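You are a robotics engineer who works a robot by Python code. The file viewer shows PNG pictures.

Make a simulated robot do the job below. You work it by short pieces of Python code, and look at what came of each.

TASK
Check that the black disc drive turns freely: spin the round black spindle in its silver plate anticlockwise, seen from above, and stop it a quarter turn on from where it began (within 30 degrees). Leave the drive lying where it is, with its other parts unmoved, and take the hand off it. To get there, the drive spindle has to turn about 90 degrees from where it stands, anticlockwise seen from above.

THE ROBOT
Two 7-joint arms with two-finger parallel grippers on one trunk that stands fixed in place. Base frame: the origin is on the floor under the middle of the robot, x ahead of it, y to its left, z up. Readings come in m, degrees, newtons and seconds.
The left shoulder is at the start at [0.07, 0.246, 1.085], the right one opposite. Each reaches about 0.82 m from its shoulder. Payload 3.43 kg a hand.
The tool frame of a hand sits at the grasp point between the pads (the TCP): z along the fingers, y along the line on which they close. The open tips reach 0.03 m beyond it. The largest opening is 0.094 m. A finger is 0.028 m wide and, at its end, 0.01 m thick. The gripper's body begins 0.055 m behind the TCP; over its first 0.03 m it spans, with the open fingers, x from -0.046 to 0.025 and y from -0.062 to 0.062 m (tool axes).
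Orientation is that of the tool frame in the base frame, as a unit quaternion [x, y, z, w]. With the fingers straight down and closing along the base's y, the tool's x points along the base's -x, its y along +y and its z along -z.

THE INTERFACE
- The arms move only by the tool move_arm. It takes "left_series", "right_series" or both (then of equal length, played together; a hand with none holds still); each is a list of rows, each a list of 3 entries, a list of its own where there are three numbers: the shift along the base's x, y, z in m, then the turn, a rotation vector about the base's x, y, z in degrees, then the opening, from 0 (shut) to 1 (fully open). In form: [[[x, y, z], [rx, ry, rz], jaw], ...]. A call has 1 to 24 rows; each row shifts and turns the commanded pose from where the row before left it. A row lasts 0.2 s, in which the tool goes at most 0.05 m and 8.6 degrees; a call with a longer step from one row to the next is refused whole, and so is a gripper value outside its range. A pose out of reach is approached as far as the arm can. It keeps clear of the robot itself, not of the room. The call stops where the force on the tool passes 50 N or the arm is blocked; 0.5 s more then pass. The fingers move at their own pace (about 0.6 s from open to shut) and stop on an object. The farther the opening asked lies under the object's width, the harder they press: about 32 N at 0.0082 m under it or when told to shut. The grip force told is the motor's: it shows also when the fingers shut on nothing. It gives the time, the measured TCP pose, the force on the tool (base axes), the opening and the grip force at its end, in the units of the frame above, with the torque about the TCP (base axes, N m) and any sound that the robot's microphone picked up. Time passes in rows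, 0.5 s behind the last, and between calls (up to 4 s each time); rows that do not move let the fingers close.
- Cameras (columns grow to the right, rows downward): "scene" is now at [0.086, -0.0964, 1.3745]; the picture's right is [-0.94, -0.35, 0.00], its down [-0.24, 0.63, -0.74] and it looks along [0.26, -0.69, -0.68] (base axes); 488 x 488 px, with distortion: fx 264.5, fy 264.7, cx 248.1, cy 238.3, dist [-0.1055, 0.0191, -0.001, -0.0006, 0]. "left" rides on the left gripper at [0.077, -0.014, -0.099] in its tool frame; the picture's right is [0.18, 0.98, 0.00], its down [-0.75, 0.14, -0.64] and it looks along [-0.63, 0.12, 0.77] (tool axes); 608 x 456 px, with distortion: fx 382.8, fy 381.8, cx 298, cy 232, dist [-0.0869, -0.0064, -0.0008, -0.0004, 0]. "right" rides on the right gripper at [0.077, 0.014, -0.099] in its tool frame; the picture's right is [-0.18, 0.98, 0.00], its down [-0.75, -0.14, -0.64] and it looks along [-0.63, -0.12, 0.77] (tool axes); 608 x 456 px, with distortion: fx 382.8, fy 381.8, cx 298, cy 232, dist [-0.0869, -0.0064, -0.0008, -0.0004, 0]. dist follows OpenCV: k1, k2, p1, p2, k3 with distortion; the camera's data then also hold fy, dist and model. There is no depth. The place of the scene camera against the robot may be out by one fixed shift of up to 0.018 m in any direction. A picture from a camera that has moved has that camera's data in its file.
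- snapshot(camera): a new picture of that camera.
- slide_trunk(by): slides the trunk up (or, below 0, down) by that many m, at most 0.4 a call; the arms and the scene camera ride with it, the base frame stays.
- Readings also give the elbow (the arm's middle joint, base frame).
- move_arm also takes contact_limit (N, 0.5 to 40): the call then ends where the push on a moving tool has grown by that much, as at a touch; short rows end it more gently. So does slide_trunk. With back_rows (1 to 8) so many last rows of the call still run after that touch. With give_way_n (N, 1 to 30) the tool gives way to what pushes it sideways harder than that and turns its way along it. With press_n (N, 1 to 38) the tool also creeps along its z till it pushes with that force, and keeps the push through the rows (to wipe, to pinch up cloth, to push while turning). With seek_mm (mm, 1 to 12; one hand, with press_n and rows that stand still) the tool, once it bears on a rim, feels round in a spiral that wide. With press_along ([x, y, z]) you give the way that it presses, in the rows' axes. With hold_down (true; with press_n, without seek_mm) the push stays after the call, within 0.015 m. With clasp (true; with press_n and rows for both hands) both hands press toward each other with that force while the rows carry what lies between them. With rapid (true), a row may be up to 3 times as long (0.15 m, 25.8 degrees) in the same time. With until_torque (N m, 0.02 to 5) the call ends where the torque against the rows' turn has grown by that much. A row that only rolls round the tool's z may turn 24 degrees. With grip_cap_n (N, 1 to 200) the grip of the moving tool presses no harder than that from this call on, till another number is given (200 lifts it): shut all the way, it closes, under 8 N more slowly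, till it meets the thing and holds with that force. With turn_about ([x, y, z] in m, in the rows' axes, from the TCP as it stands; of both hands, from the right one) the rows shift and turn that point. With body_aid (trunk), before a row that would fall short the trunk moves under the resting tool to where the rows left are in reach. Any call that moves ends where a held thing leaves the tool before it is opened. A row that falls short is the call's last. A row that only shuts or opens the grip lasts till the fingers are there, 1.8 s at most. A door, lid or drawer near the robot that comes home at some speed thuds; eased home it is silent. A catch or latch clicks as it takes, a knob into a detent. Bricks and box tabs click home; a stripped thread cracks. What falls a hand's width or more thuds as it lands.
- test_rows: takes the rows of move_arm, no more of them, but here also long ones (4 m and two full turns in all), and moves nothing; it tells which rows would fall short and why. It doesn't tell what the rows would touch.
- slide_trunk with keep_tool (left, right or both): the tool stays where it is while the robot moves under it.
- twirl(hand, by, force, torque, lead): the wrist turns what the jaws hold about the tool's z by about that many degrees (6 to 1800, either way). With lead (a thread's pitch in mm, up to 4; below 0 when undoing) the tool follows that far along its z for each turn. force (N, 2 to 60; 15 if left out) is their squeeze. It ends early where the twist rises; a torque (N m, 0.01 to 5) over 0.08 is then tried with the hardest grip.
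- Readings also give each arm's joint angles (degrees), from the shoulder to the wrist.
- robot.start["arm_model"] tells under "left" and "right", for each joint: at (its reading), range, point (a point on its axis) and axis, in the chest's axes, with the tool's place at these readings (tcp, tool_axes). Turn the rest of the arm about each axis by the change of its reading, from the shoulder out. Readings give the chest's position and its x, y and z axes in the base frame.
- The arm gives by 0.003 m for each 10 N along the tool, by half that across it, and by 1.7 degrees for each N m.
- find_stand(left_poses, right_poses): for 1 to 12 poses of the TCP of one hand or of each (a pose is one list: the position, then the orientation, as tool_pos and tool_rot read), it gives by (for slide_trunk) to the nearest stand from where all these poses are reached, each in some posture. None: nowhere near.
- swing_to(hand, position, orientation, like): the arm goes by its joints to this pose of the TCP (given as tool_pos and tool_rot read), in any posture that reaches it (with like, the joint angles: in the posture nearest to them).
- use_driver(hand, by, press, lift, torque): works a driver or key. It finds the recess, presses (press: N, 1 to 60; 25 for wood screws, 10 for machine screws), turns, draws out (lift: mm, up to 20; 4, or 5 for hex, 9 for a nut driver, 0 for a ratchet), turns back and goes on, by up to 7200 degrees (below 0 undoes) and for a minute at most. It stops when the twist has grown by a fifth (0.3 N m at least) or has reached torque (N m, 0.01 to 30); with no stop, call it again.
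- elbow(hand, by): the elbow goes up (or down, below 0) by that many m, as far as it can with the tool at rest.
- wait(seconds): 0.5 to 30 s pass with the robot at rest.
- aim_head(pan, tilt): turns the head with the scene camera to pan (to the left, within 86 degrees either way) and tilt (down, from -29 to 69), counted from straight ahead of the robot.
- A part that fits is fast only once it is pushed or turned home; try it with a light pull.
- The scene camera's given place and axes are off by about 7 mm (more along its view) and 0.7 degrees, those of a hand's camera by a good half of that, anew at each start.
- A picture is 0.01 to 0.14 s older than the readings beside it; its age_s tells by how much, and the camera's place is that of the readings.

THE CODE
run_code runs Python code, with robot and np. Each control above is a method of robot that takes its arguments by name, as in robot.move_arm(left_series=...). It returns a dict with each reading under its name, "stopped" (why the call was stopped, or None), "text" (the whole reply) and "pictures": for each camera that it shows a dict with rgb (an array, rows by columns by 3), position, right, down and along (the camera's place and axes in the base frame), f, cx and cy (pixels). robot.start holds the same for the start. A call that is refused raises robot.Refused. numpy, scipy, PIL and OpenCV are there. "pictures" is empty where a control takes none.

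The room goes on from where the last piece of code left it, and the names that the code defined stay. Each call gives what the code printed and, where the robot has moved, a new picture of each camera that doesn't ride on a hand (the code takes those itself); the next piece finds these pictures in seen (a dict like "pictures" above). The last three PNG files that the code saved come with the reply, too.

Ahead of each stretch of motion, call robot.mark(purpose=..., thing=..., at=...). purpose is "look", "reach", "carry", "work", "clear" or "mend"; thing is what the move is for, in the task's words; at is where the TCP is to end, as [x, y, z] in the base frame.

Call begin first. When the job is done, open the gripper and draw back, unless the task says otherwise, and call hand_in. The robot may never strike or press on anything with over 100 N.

Request:
begin()

```text
The code runs in /workdir/runs/start0.
clock: 0.0
left_tool_pos: [0.5376, -0.0463, 1.0296]
left_tool_rot: [0.0, 1.0, 0.0, 0.0]
left_contact_force: [0.4, 0.9, -0.4]
left_moment: [0.03, 0.04, 0.0]
left_finger_gap: 0.0942
left_gripper_force: 0.0
left_joint angles: [133.2, -10.2, 43.6, 60.8, 2.8, -93.3, 71.9]
left_elbow: [0.289, 0.1773, 1.2648]
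right_tool_pos: [0.1858, -0.5932, 1.0436]
right_tool_rot: [0.0, 1.0, 0.0, 0.0]
right_contact_force: [0.0, -0.1, 1.0]
right_moment: [0.01, -0.01, 0.01]
right_finger_gap: 0.094
right_gripper_force: 0.0
right_joint angles: [86.9, 132.1, 116.4, 112.9, 44.4, 144.6, 106.2]
right_elbow: [-0.1024, -0.4797, 1.111]
trunk travel left (down, up): [-0.665, 0.175]
chest position: [-0.0005, -0.0006, 1.0851]
chest axes: [[1.0, 0.0, -0.0001], [0.0, 1.0, 0.0003], [0.0001, -0.0003, 1.0]]
head pan, tilt: [-69.5, 42.6]
at 0 s; pictures: scene
```

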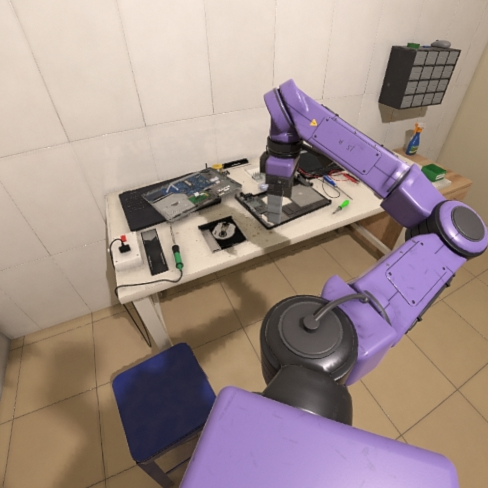

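```python
from PIL import Image
import cv2
print(robot.start.keys())
print(robot.start['arm_model'])
ps={}
for c in ['scene','right','left']:
    r=robot.snapshot(camera=c)
    p=r['pictures'][c]; ps[c]=p
    print(c,{k:v for k,v in p.items() if k!='rgb'})
Image.fromarray(ps['right']['rgb']).save('r.png')
Image.fromarray(ps['scene']['rgb'][130:310,90:390]).resize((1500,900),Image.LANCZOS).save('s.png')
Image.fromarray(ps['scene']['rgb'][200:270,185:265]).resize((1120,980),Image.BICUBIC).save('s2.png')
```

```text
dict_keys(['stopped', 'text', 'clock', 'left_tool_pos', 'left_tool_rot', 'left_contact_force', 'left_moment', 'left_finger_gap', 'left_gripper_force', 'left_joint angles', 'left_elbow', 'right_tool_pos', 'right_tool_rot', 'right_contact_force', 'right_moment', 'right_finger_gap', 'right_gripper_force', 'right_joint angles', 'right_elbow', 'trunk travel left (down, up)', 'chest position', 'chest axes', 'head pan, tilt', 'pictures', 'arm_model'])
{'left': {'at': [133.17, -10.18, 43.65, 60.82, 2.78, -93.35, 71.87], 'range': [[-66.0, 170.0], [-23.0, 147.0], [-147.0, 147.0], [2.0, 144.0], [-164.0, 164.0], [-164.0, 164.0], [-172.0, 172.0]], 'point': [[0.0699, 0.1774, 0.0], [0.0699, 0.2466, 0.0], [0.1323, 0.2312, 0.0585], [0.2898, 0.1753, 0.1769], [0.3779, 0.1078, 0.1812], [0.5382, -0.0467, 0.1346], [0.5382, -0.0467, 0.0796]], 'axis': [[0.0, -1.0, 0.0003], [-0.6842, 0.0002, 0.7293], [-0.7178, 0.1765, -0.6735], [0.5655, 0.7121, -0.4161], [-0.7045, 0.6794, 0.2051], [-0.8235, -0.2686, 0.4997], [-0.0009, 0.0009, 1.0]], 'slides': [False, False, False, False, False, False, False], 'tcp': [0.5383, -0.0469, -0.0554], 'tool_axes': [[-1.0, 0.0004, -0.0008], [0.0004, 1.0, -0.0009], [0.0009, -0.0009, -1.0]]}, 'right': {'at': [86.9, 132.05, 116.37, 112.95, 44.45, 144.6, 106.15], 'range':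 [[-66.0, 170.0], [-23.0, 147.0], [-147.0, 147.0], [2.0, 144.0], [-164.0, 164.0], [-164.0, 164.0], [-172.0, 172.0]], 'point': [[0.0699, -0.1768, 0.0001], [0.0699, -0.246, 0.0001], [0.0118, -0.3105, 0.0033], [-0.1033, -0.4788, 0.0228], [-0.0179, -0.5342, 0.0671], [0.1856, -0.594, 0.1493], [0.1856, -0.594, 0.0943]], 'axis': [[0.0, -1.0, 0.0003], [-0.054, -0.0003, -0.9985], [-0.6688, -0.7425, 0.0364], [-0.2809, 0.2977, 0.9124], [0.8946, -0.263, 0.3612], [0.8318, 0.2409, -0.5001], [0.0002, -0.0002, -1.0]], 'slides': [False, False, False, False, False, False, False], 'tcp': [0.1856, -0.594, -0.0407], 'tool_axes': [[-1.0, 0.0, -0.0002], [0.0, 1.0, -0.0002], [0.0002, -0.0002, -1.0]]}}
scene {'position': array([ 0.086 , -0.0964,  1.3745]), 'right': array([-0.9369, -0.3496,  0.    ]), 'down': array([-0.2366,  0.6341, -0.7362]), 'along': array([ 0.2574, -0.6898, -0.6767]), 'f': 264.5, 'cx': 248.1, 'cy': 238.3, 'fy': 264.7, 'dist': array([-0.1055,  0.0191, -0.001 , -0.0006,  0.    ]), 'model': 'radial', 'age_s': 0.015}
right {'position': array([ 0.1091, -0.5801,  1.1438]), 'right': array([0.1856, 0.9826, 0.0012]), 'down': array([ 0.7538, -0.1432,  0.6414]), 'along': array([ 0.6303, -0.118 , -0.7672]), 'f': 382.8, 'cx': 298.0, 'cy': 232.0, 'fy': 381.8, 'dist': array([-0.0869, -0.0064, -0.0008, -0.0004,  0.    ]), 'model': 'radial', 'age_s': 0.033}
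left {'position': array([ 0.4597, -0.0631,  1.1279]), 'right': array([-1.831e-01,  9.831e-01, -4.000e-04]), 'down': array([0.7531, 0.1405, 0.6428]), 'along': array([ 0.6319,  0.1173, -0.7661]), 'f': 382.8, 'cx': 298.0, 'cy': 232.0, 'fy': 381.8, 'dist': array([-0.0869, -0.0064, -0.0008, -0.0004,  0.    ]), 'model': 'radial', 'age_s': 0.045}
at 0 s; pictures: r.png, s.png, s2.png
```

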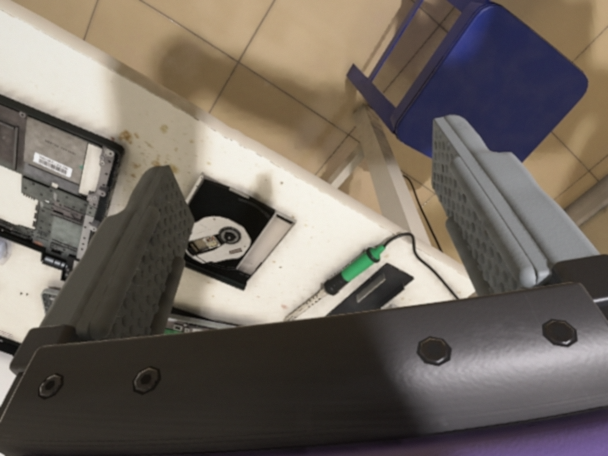

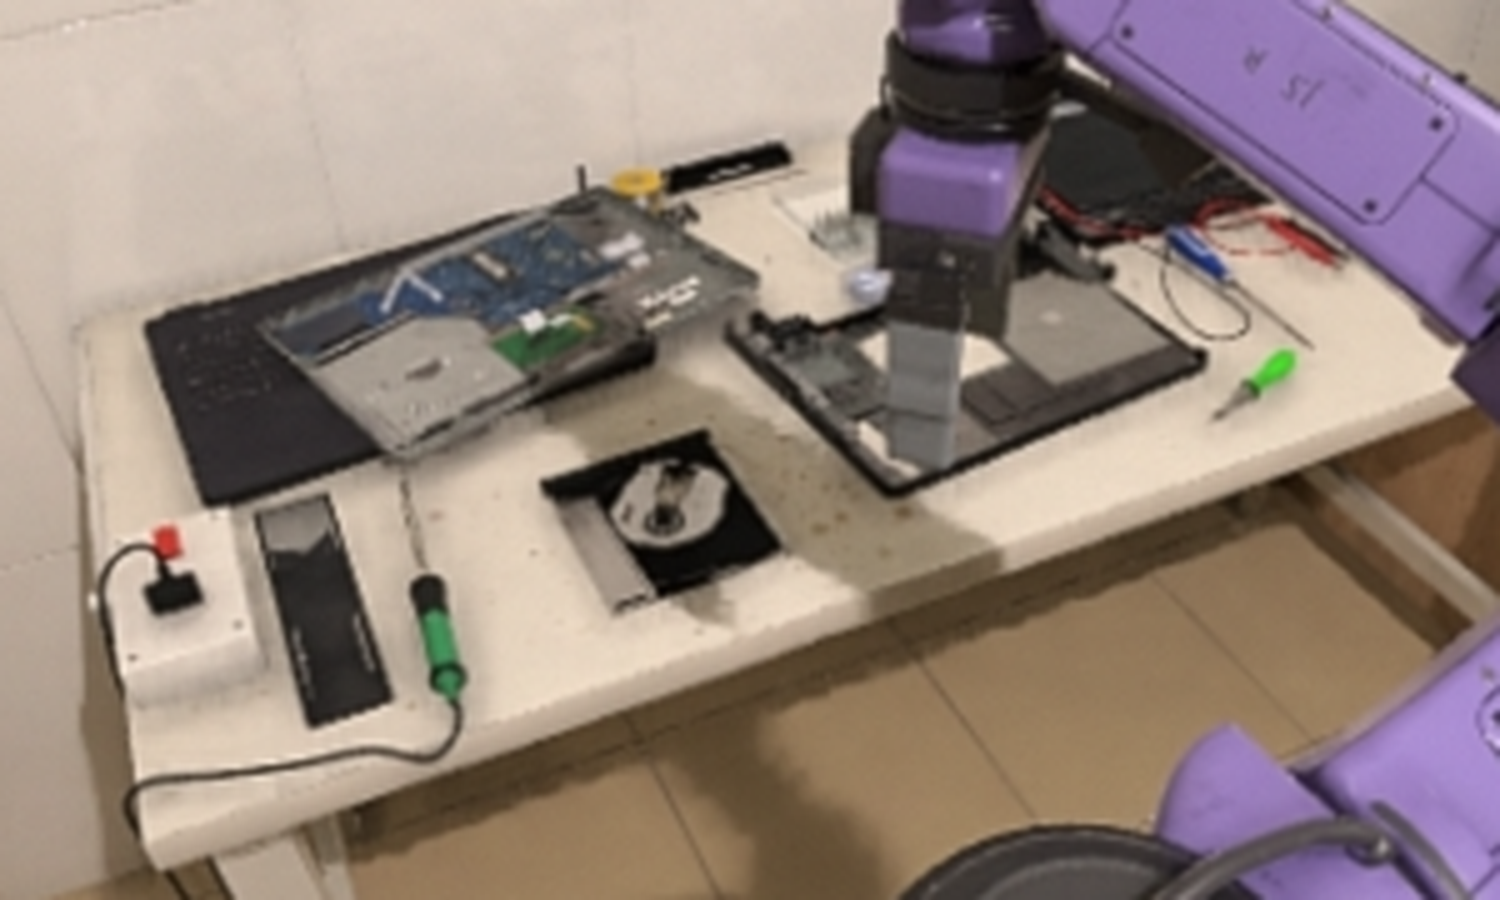

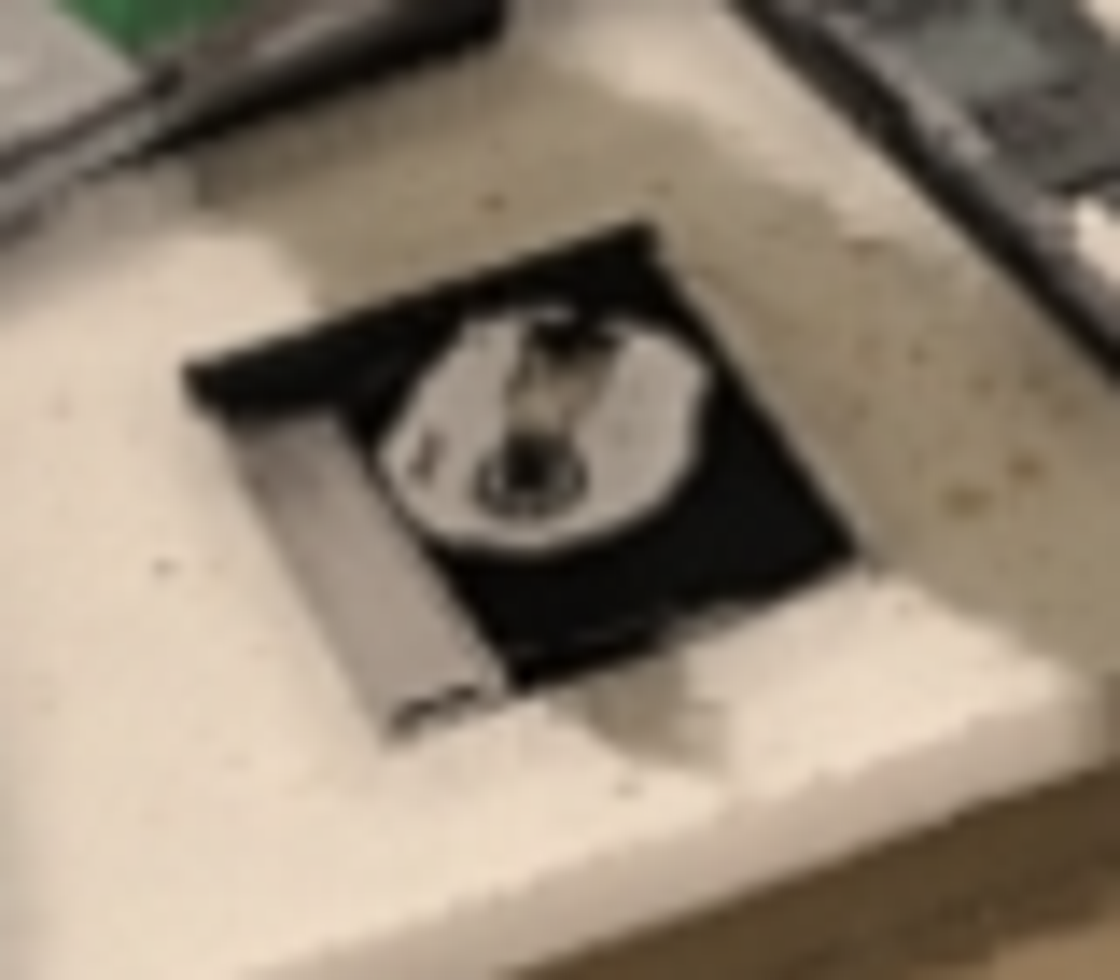

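```python
def K(p): return np.array([[p['f'],0,p['cx']],[0,p['fy'],p['cy']],[0,0,1.]])
def Rm(p): return np.array([p['right'],p['down'],p['along']]).T
def ray(p,uv):
    x=cv2.undistortPointsIter(np.array([[uv]],float),K(p),np.array(p['dist'],float),None,None,(3,100,1e-9))[0,0]
    d=Rm(p)@np.array([x[0],x[1],1]); return d/np.linalg.norm(d)
def onz(p,uv,z):
    d=ray(p,uv); return p['position']+d*(z-p['position'][2])/d[2]
def proj(p,X):
    X=np.atleast_2d(X).astype(float); c=(X-p['position'])@Rm(p)
    return cv2.projectPoints(c,np.zeros(3),np.zeros(3),K(p),np.array(p['dist'],float))[0][:,0]
def tri(obs):
    A=np.zeros((3,3));b=np.zeros(3)
    for p,uv in obs:
        d=ray(p,uv);M=np.eye(3)-np.outer(d,d);A+=M;b+=M@p['position']
    X=np.linalg.solve(A,b)
    return X,[np.round(proj(p,X)[0]-uv,1) for p,uv in obs]
def crop(p,x0,y0,x1,y1,s,name):
    Image.fromarray(p['rgb'][y0:y1,x0:x1]).resize(((x1-x0)*s,(y1-y0)*s),Image.BICUBIC).save(name)
def avg(c,n=6):
    L=[robot.snapshot(camera=c)['pictures'][c] for i in range(n)]
    p=dict(L[-1]);p['rgb']=np.mean([l['rgb'] for l in L],0).round().astype(np.uint8);return p
R0=avg('right');S0=avg('scene')
crop(R0,170,160,310,300,8,'r.png')
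crop(S0,185,200,265,270,14,'s2.png')
print(tri([(S0,(185+528/14-.5,200+475/14-.5)),(R0,(229,235))]))
```

```text
(array([ 0.42592908, -0.73616678,  0.74033137]), [array([-0.3, -0.4]), array([ 0.2, -1.3])])
at 0 s; pictures: r.png, s2.png
```

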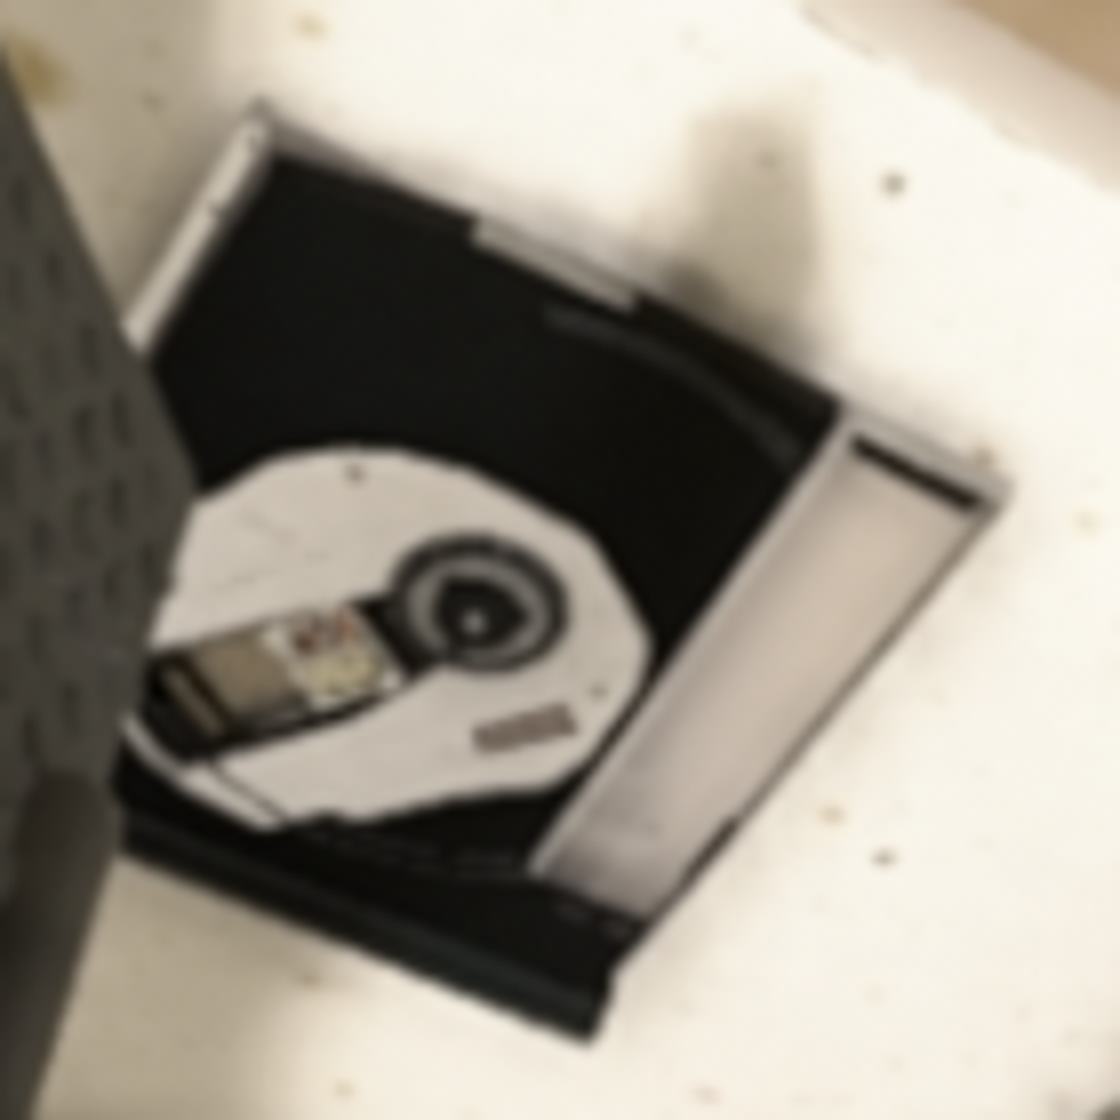

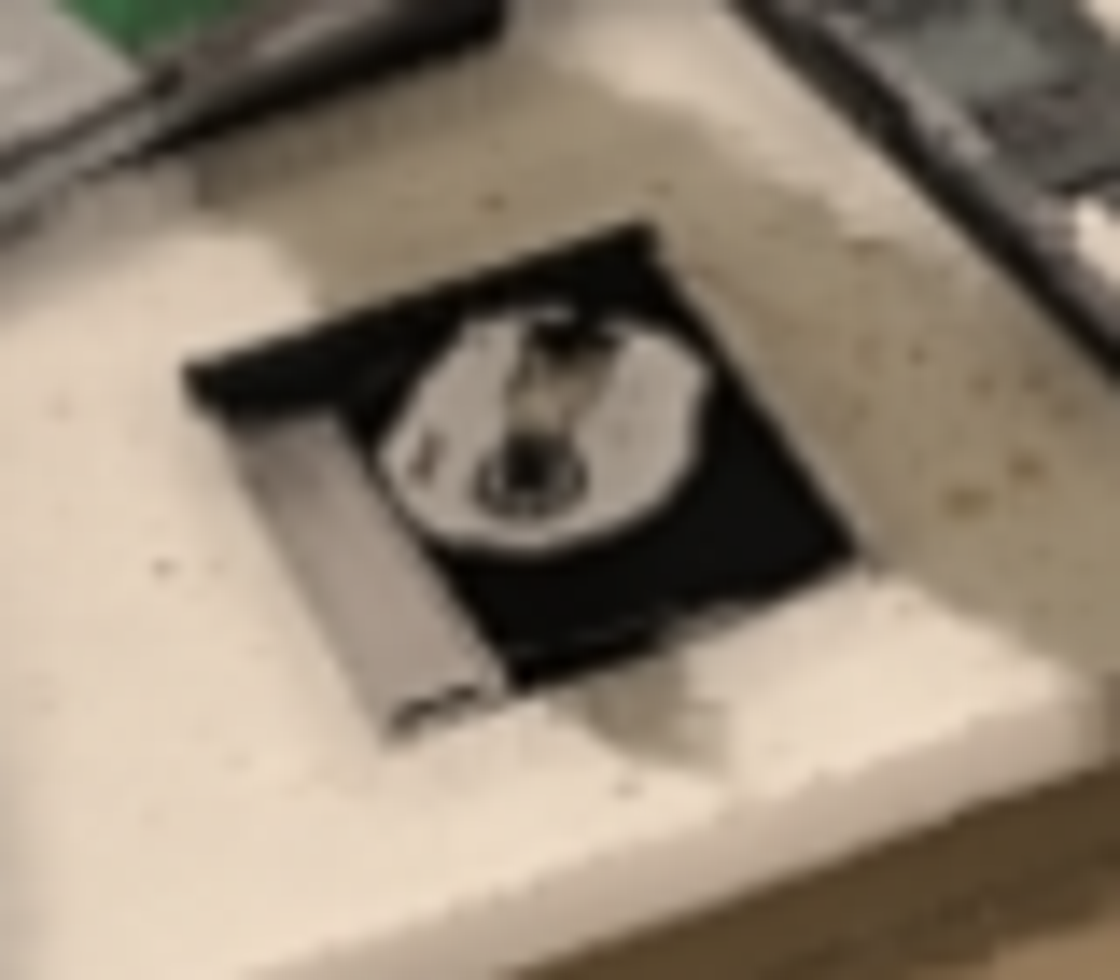

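```python
from scipy.spatial.transform import Rotation as Ro
def q(yaw): return list((Ro.from_euler('z',yaw,degrees=True)*Ro.from_quat([0,1,0,0])).as_quat())
P=np.array([0.426,-0.736,0.77])
for yaws in [(0,45,90),(-45,0,45),(-90,-45,0)]:
    try:
        r=robot.find_stand(right_poses=[list(P)+q(y) for y in yaws]+[list(P+[0,0,0.1])+q(yaws[0])]);print(r['text'])
    except Exception as e: print(e)
p0=np.array(robot.start['right_tool_pos'])
r=robot.test_rows(right_series=[[list(P+[0,0,0.1]-p0),[0,0,-45],0.6],[[0,0,-0.1],[0,0,0],0.6],[[0,0,0],[0,0,90],0.6]]);print(r['text'])
for a,b in [((187,372),(592,1045)),((390,738),(1010,492)),((862,555),(262,110)),((163,568),(883,858)),((628,790),(893,183)),((60,407),(833,815))]:
    print(tri([(S0,(185+a[0]/14-.5,200+a[1]/14-.5)),(R0,(170+b[0]/8-.5,160+b[1]/8-.5))]))
```

```text
by: None
by: None
by: None
every row is in reach
(array([ 0.53140501, -0.74394416,  0.74325203]), [array([-0.7, -1.5]), array([ 1. , -3.7])])
(array([ 0.42006091, -0.64100573,  0.73727338]), [array([-0.5, -0.7]), array([ 0.3, -2.1])])
(array([ 0.33407609, -0.74472323,  0.73036289]), [array([0.4, 0.4]), array([0. , 1.7])])
(array([ 0.50561246, -0.68155929,  0.73151256]), [array([-0.5, -0.9]), array([ 0.5, -2.4])])
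(array([ 0.36043091, -0.64855207,  0.73240884]), [array([-0.4, -0.4]), array([ 0.1, -1.5])])
(array([ 0.52584806, -0.69831317,  0.73624251]), [array([4. , 5.4]), array([-1.1, 15.7])])
at 0 s; pictures: scene
```

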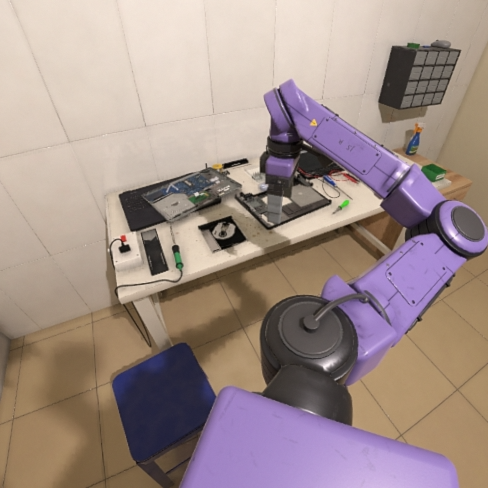

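```python
am=robot.start['arm_model']['right']
def fk(qq,full=False):
    T=np.eye(4);Ts=[]
    for i in range(7):
        a=np.array(am['axis'][i]);a/=np.linalg.norm(a);pt=np.array(am['point'][i])
        R=Ro.from_rotvec(a*np.radians(qq[i]-am['at'][i])).as_matrix()
        M=np.eye(4);M[:3,:3]=R;M[:3,3]=pt-R@pt
        Ts.append((T@np.r_[pt,1])[:3]);T=T@M
    if full: return Ts
    return (T@np.r_[am['tcp'],1])[:3],T[:3,:3]@np.array(am['tool_axes']).T
for e in [2,10,20,30,40,50,60]:
    qq=list(am['at']);qq[3]=e;Ts=fk(qq,True);print(e,np.linalg.norm(Ts[5]-Ts[1]))
sh=np.array([0.0694,-0.2466,1.085])
for z in [0.77,0.8,0.87]: print(np.linalg.norm(np.r_[P[:2],z+0.19]-sh))
for dz in [0,0.05,0.1]:
  for y in [-90,-45,0,45,90]:
    print(dz,y,robot.find_stand(right_poses=[list(P+[0,0,dz])+q(y)])['text'],'|',robot.test_rows(right_series=[[list(P+[0,0,dz]-p0),[0,0,y],0.6]])['text'])
for dd in [-0.02,-0.01,-0.005,0.005,0.01,0.02]:
    Q=P+dd*np.array([0.59,-0.81,0])
    print(dd,robot.find_stand(right_poses=[list(Q)+q(0)])['text'],'|',robot.test_rows(right_series=[[list(Q-p0),[0,0,0],0.6]])['text'])
```

```text
2 0.6249177033690536
10 0.6267906616256854
20 0.6248598753750129
30 0.6181980794341086
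40 0.6068567805795178
50 0.5909237492765893
60 0.5705224863370786
0.6183048762544251
0.6129444673051547
0.6060535619893673
0 -90 by: None | right hand would fall short: row 1 (row 1: joint 1, 7 at its end (1 is at the shoulder); short by 0.11 m and 25.0 degrees; another posture of the arm reaches the last pose; with body_aid the robot looks for a place from which the rows are in reach)
0 -45 by: None | every row is in reach
0 0 by: None | every row is in reach
0 45 by: None | every row is in reach
0 90 by: None | every row is in reach
0.05 -90 by: None | right hand would fall short: row 1 (row 1: joint 1, 7 at its end (1 is at the shoulder); short by 0.095 m and 24.0 degrees; another posture of the arm reaches the last pose; with body_aid the robot looks for a place from which the rows are in reach)
0.05 -45 by: None | every row is in reach
0.05 0 by: None | every row is in reach
0.05 45 by: None | every row is in reach
0.05 90 by: None | every row is in reach
0.1 -90 by: None | right hand would fall short: row 1 (row 1: joint 1, 7 at its end (1 is at the shoulder); short by 0.083 m and 22.0 degrees; another posture of the arm reaches the last pose; with body_aid the robot looks for a place from which the rows are in reach)
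0.1 -45 by: None | every row is in reach
0.1 0 by: None | every row is in reach
0.1 45 by: None | every row is in reach
0.1 90 by: None | every row is in reach
-0.02 by: -0.1 | every row is in reach
-0.01 by: None | every row is in reach
-0.005 by: None | every row is in reach
0.005 by: None | every row is in reach
0.01 by: None | every row is in reach
0.02 by: None | right hand would fall short: row 1 (row 1: the arm is stretched; short by 0.015 m and 0.0 degrees; the last pose is in reach with the trunk moved by -0.1 m; with body_aid the robot looks for a place from which the rows are in reach)
at 0 s; pictures: scene
```

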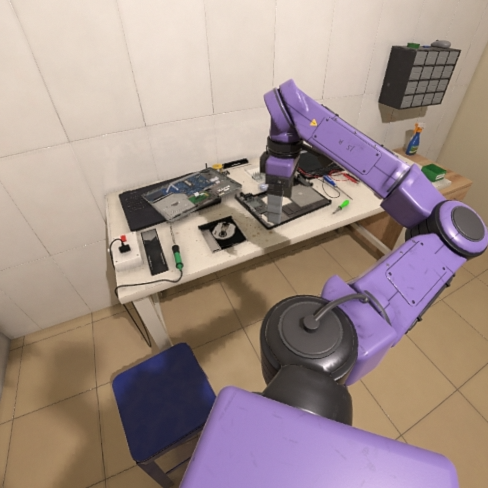

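```python
robot.mark(purpose="reach",thing="drive spindle",at=[0.426,-0.736,0.83])
r=robot.slide_trunk(by=-0.10);print(r['text'])
R1=avg('right');print({k:v for k,v in R1.items() if k!='rgb'})
crop(R1,0,0,608,456,2,'r.png')
```

```text
clock: 1.7
left_tool_pos: [0.5379, -0.0467, 0.9301]
left_tool_rot: [0.0, 1.0, 0.0, 0.0]
left_contact_force: [-0.2, -0.8, 0.2]
left_moment: [0.03, -0.02, 0.01]
left_finger_gap: 0.0942
left_gripper_force: 0.2
left_joint angles: [133.3, -10.2, 43.6, 60.7, 3.0, -93.5, 71.9]
left_elbow: [0.2908, 0.1737, 1.1633]
right_tool_pos: [0.1867, -0.5953, 0.9444]
right_tool_rot: [0.0, 1.0, 0.0, 0.0]
right_contact_force: [0.1, -0.5, -0.3]
right_moment: [-0.04, 0.0, 0.02]
right_finger_gap: 0.094
right_gripper_force: 0.2
right_joint angles: [86.9, 132.0, 116.5, 112.9, 44.2, 145.0, 105.9]
right_elbow: [-0.1024, -0.4771, 1.0083]
trunk travel left (down, up): [-0.565, 0.275]
chest position: [-0.0004, -0.0005, 0.9855]
chest axes: [[1.0, 0.0, -0.0001], [0.0, 1.0, 0.0003], [0.0001, -0.0003, 1.0]]
head pan, tilt: [-69.5, 42.6]
{'position': array([ 0.1099, -0.5797,  1.0443]), 'right': array([ 1.838e-01,  9.829e-01, -6.000e-04]), 'down': array([ 0.7533, -0.1405,  0.6425]), 'along': array([ 0.6315, -0.1187, -0.7663]), 'f': 382.8, 'cx': 298.0, 'cy': 232.0, 'fy': 381.8, 'dist': array([-0.0869, -0.0064, -0.0008, -0.0004,  0.    ]), 'model': 'radial', 'age_s': 0.04}
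at 2 s; pictures: scene, r.png
```

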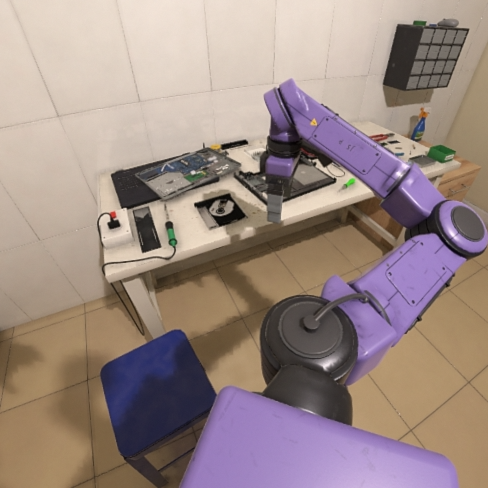

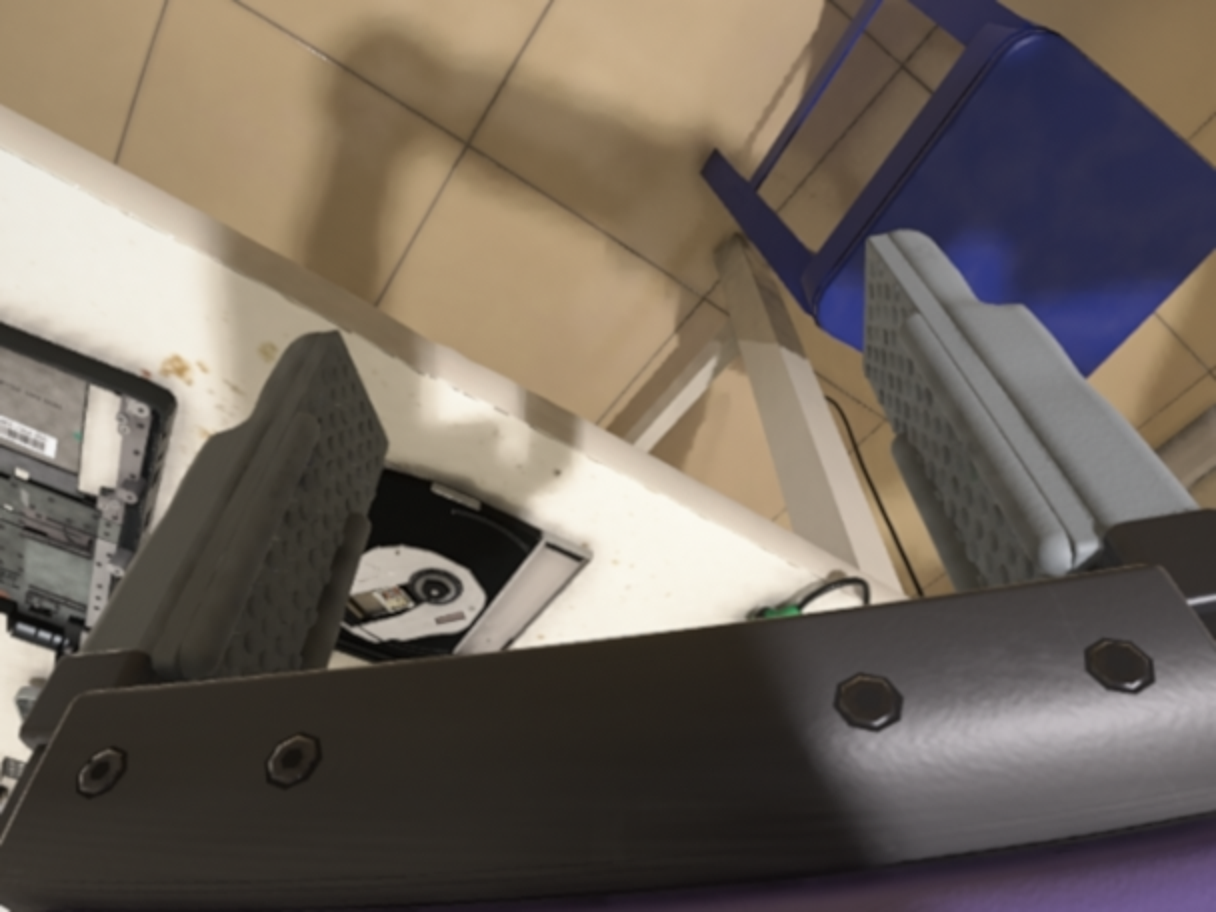

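```python
print(tri([(R0,(229.2,235)),(R1,(217.5,293))]))
last=r
def smooth(d,n,j0,j1,rot=(0,0,0)):
    t=np.linspace(0,1,n+1);s=t*t*(3-2*t);ds=np.diff(s)
    return [[list(np.array(d)*k),list(np.array(rot,float)*k),float(j0+(j1-j0)*s[i+1])] for i,k in enumerate(ds)]
tgt=np.array([0.368,-0.708,0.83])
robot.mark(purpose="reach",thing="drive spindle",at=list(tgt))
rows=smooth(tgt-np.array(last['right_tool_pos']),9,1,0.55)
print(robot.test_rows(right_series=rows)['text'])
last=robot.move_arm(right_series=rows);print(last['text'])
R2=avg('right');print({k:v for k,v in R2.items() if k!='rgb'})
crop(R2,0,0,608,456,2,'r.png')
```

```text
(array([ 0.40477807, -0.7246885 ,  0.7702122 ]), [array([0.5, 0.1]), array([-0.6, -0.1])])
every row is in reach
clock: 4.0
left_tool_pos: [0.5375, -0.0464, 0.9305]
left_tool_rot: [0.0, 1.0, 0.0, 0.0]
left_contact_force: [-0.1, 0.4, -0.8]
left_moment: [0.03, 0.0, 0.01]
left_finger_gap: 0.0942
left_gripper_force: 0.0
left_joint angles: [133.2, -10.3, 43.6, 60.8, 2.9, -93.4, 71.8]
left_elbow: [0.2872, 0.1735, 1.1613]
right_tool_pos: [0.3683, -0.7092, 0.8285]
right_tool_rot: [0.0, 1.0, 0.001, -0.001]
right_contact_force: [-0.1, -0.2, -0.5]
right_moment: [-0.01, 0.04, -0.03]
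right_finger_gap: 0.0536
right_gripper_force: 0.1
right_joint angles: [96.0, 93.6, 90.4, 67.8, 47.5, 118.2, 114.3]
right_elbow: [0.0822, -0.5342, 0.9882]
right joints allow a turn about the tool's z of: [50.0, -280.0]
trunk travel left (down, up): [-0.565, 0.275]
chest position: [-0.0004, -0.0006, 0.9856]
chest axes: [[1.0, 0.0, -0.0001], [0.0, 1.0, 0.0004], [0.0001, -0.0004, 1.0]]
head pan, tilt: [-69.5, 42.6]
{'position': array([ 0.2914, -0.6942,  0.9289]), 'right': array([0.185 , 0.9828, 0.0036]), 'down': array([ 0.7542, -0.1443,  0.6405]), 'along': array([ 0.63  , -0.1158, -0.7679]), 'f': 382.8, 'cx': 298.0, 'cy': 232.0, 'fy': 381.8, 'dist': array([-0.0869, -0.0064, -0.0008, -0.0004,  0.    ]), 'model': 'radial', 'age_s': 0.044}
at 4 s; pictures: scene, r.png
```

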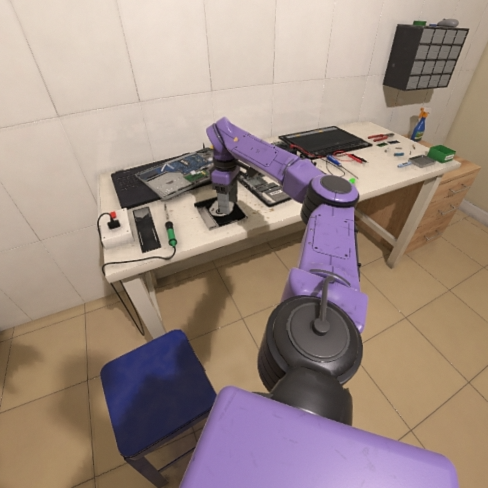

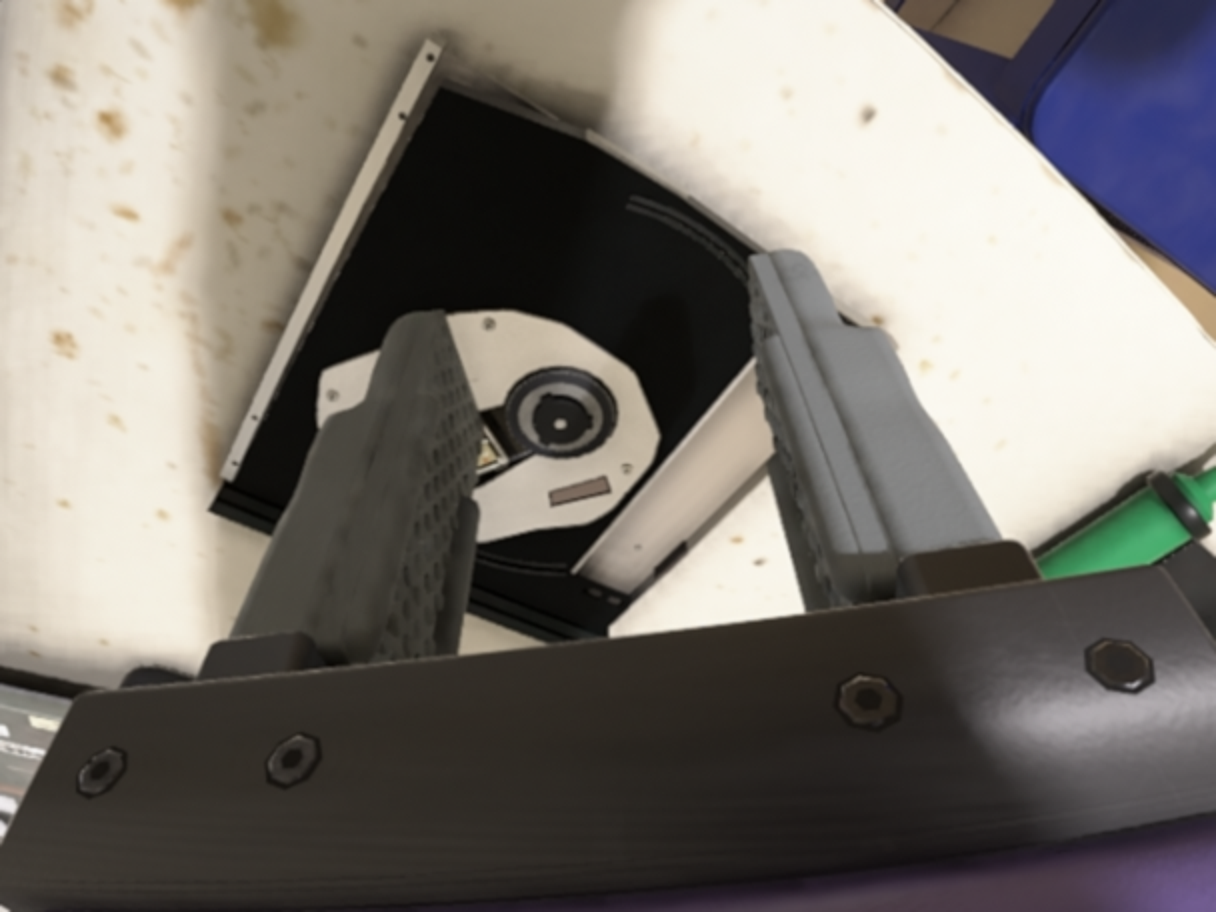

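```python
crop(R2,230,145,340,265,9,'r.png')
crop(R1,170,225,305,335,8,'r1.png')
c0=lambda a:(170+a[0]/8-.5,160+a[1]/8-.5)
h=lambda a:(a[0]/2-.5,a[1]/2-.5)
pts={'pin':[(474,622),(434,592),(560,424)],'scr1':[(355,472),(398,552),(489,323)],'scr2':[(598,690),(469,605),(627,468)],'spot':[(893,183),(557,472),(868,115)]}
for k,v in pts.items():
    print(k,tri([(R0,c0(v[0])),(R1,h(v[1])),(R2,h(v[2]))]),tri([(R0,c0(v[0])),(R2,h(v[2]))])[0],tri([(R1,h(v[1])),(R2,h(v[2]))])[0])
```

```text
pin (array([ 0.40266111, -0.72397861,  0.77600858]), [array([ 0.4, -0.6]), array([-0.5,  0.2]), array([-0. ,  1.1])]) [ 0.39893299 -0.72278629  0.7809686 ] [ 0.40238669 -0.72368198  0.77585127]
scr1 (array([ 0.37355939, -0.73460787,  0.77186867]), [array([ 0.5, -0.3]), array([-0.6,  0.1]), array([-0. ,  0.6])]) [ 0.37111745 -0.73356547  0.77587468] [ 0.3736103  -0.7343896   0.77154353]
scr2 (array([ 0.42511825, -0.71106371,  0.76946434]), [array([ 0.1, -0.9]), array([0.4, 0.8]), array([-1.1,  0.6])]) [ 0.42237071 -0.71003362  0.77345876] [ 0.42349475 -0.71061821  0.77026448]
spot (array([ 0.34593001, -0.64442934,  0.75882568]), [array([ 0.2, -0.3]), array([-0.5,  0. ]), array([0.5, 0.7])]) [ 0.34561193 -0.64467718  0.75946387] [ 0.34597695 -0.64428472  0.75846067]
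at 4 s; pictures: r.png, r1.png
```

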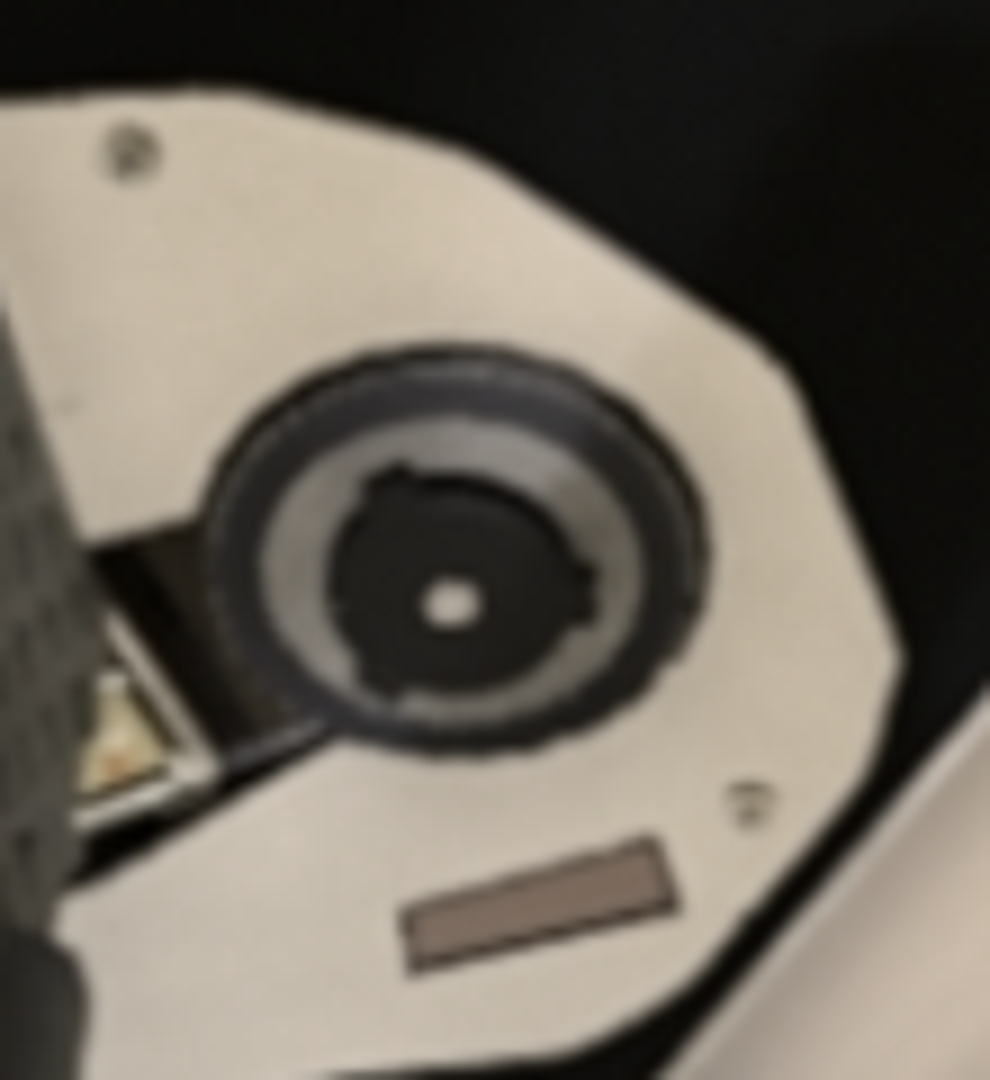

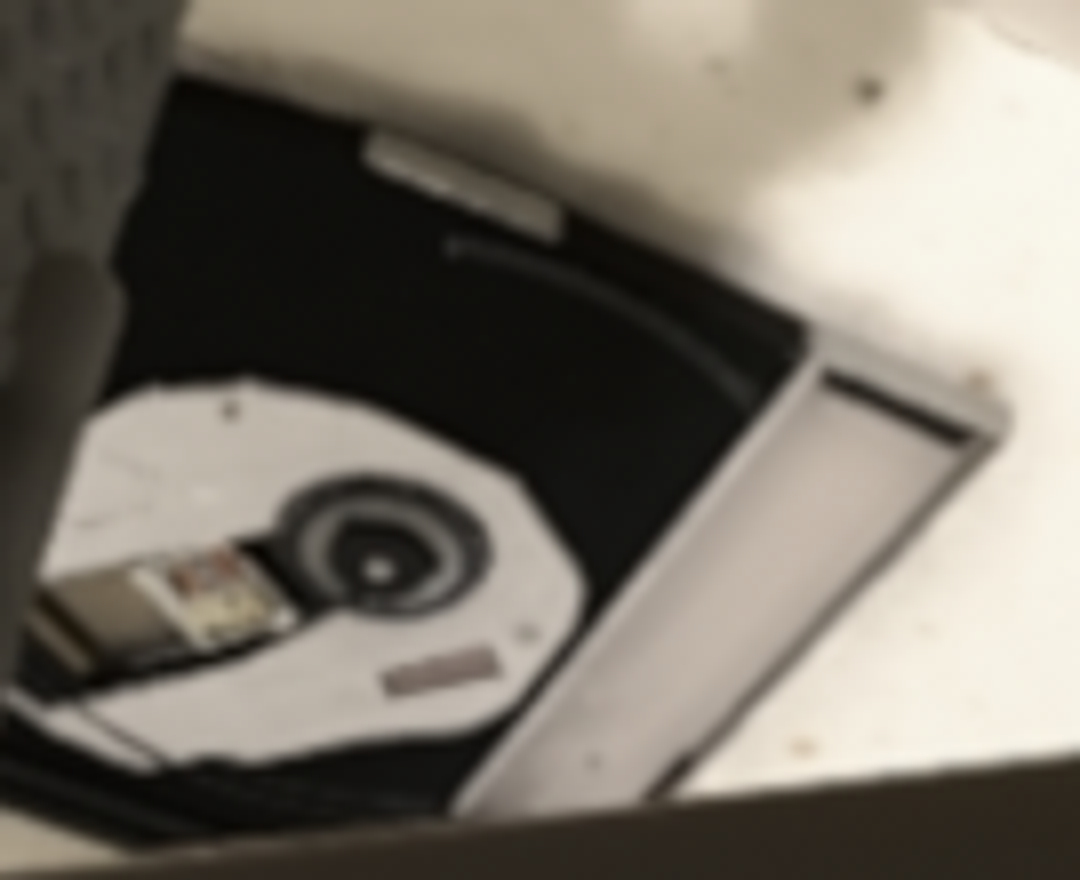

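```python
def toolT(r): return np.array(r['right_tool_pos']),Ro.from_quat(r['right_tool_rot']).as_matrix()
def overlay(p,pts,x0,y0,x1,y1,s,name,gam=1):
    im=np.array(Image.fromarray(p['rgb'][y0:y1,x0:x1]).resize(((x1-x0)*s,(y1-y0)*s),Image.BICUBIC))
    im=(255*(im/255.)**gam).astype(np.uint8)
    if len(pts):
      for uv in proj(p,np.array(pts)):
        cv2.circle(im,(int((uv[0]+.5-x0)*s),int((uv[1]+.5-y0)*s)),3,(255,0,0),-1)
    if name: Image.fromarray(im).save(name)
    return im
def tips(r):
    t,R=toolT(r);g=r['right_finger_gap']
    return [t+R@np.array([x,sy*(g/2+o),0.03]) for x in(-.014,.014) for sy in(-1,1) for o in (0,.01)]
rr1=r;rr2=last
a=overlay(R1,tips(rr1),125,150,215,270,8,None,.7);b=overlay(R1,tips(rr1),405,100,495,220,8,None,.7)
Image.fromarray(np.hstack([a,b])).save('a.png')
a=overlay(R2,tips(rr2),175,140,265,260,8,None,.7);b=overlay(R2,tips(rr2),345,110,435,230,8,None,.7)
Image.fromarray(np.hstack([a,b])).save('b.png')
a=overlay(R0,tips(robot.start),125,150,215,270,8,None,.7);b=overlay(R0,tips(robot.start),405,100,495,220,8,None,.7)
Image.fromarray(np.hstack([a,b])).save('c.png')
for p,rr in[(R0,robot.start),(R1,rr1),(R2,rr2)]:
    t,R=toolT(rr);print(R.T@(p['position']-t),(R.T@Rm(p)).T.round(4).tolist())
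```

```text
[ 0.0767  0.0131 -0.1002] [[-0.1856, 0.9826, -0.0012], [-0.7538, -0.1432, -0.6414], [-0.6303, -0.118, 0.7672]]
[ 0.0768  0.0156 -0.0999] [[-0.1838, 0.9829, 0.0006], [-0.7533, -0.1405, -0.6425], [-0.6315, -0.1187, 0.7663]]
[ 0.07710062  0.01520062 -0.1002158 ] [[-0.185, 0.9828, -0.002], [-0.7529, -0.143, -0.6423], [-0.6315, -0.1173, 0.7664]]
at 4 s; pictures: a.png, b.png, c.png
```

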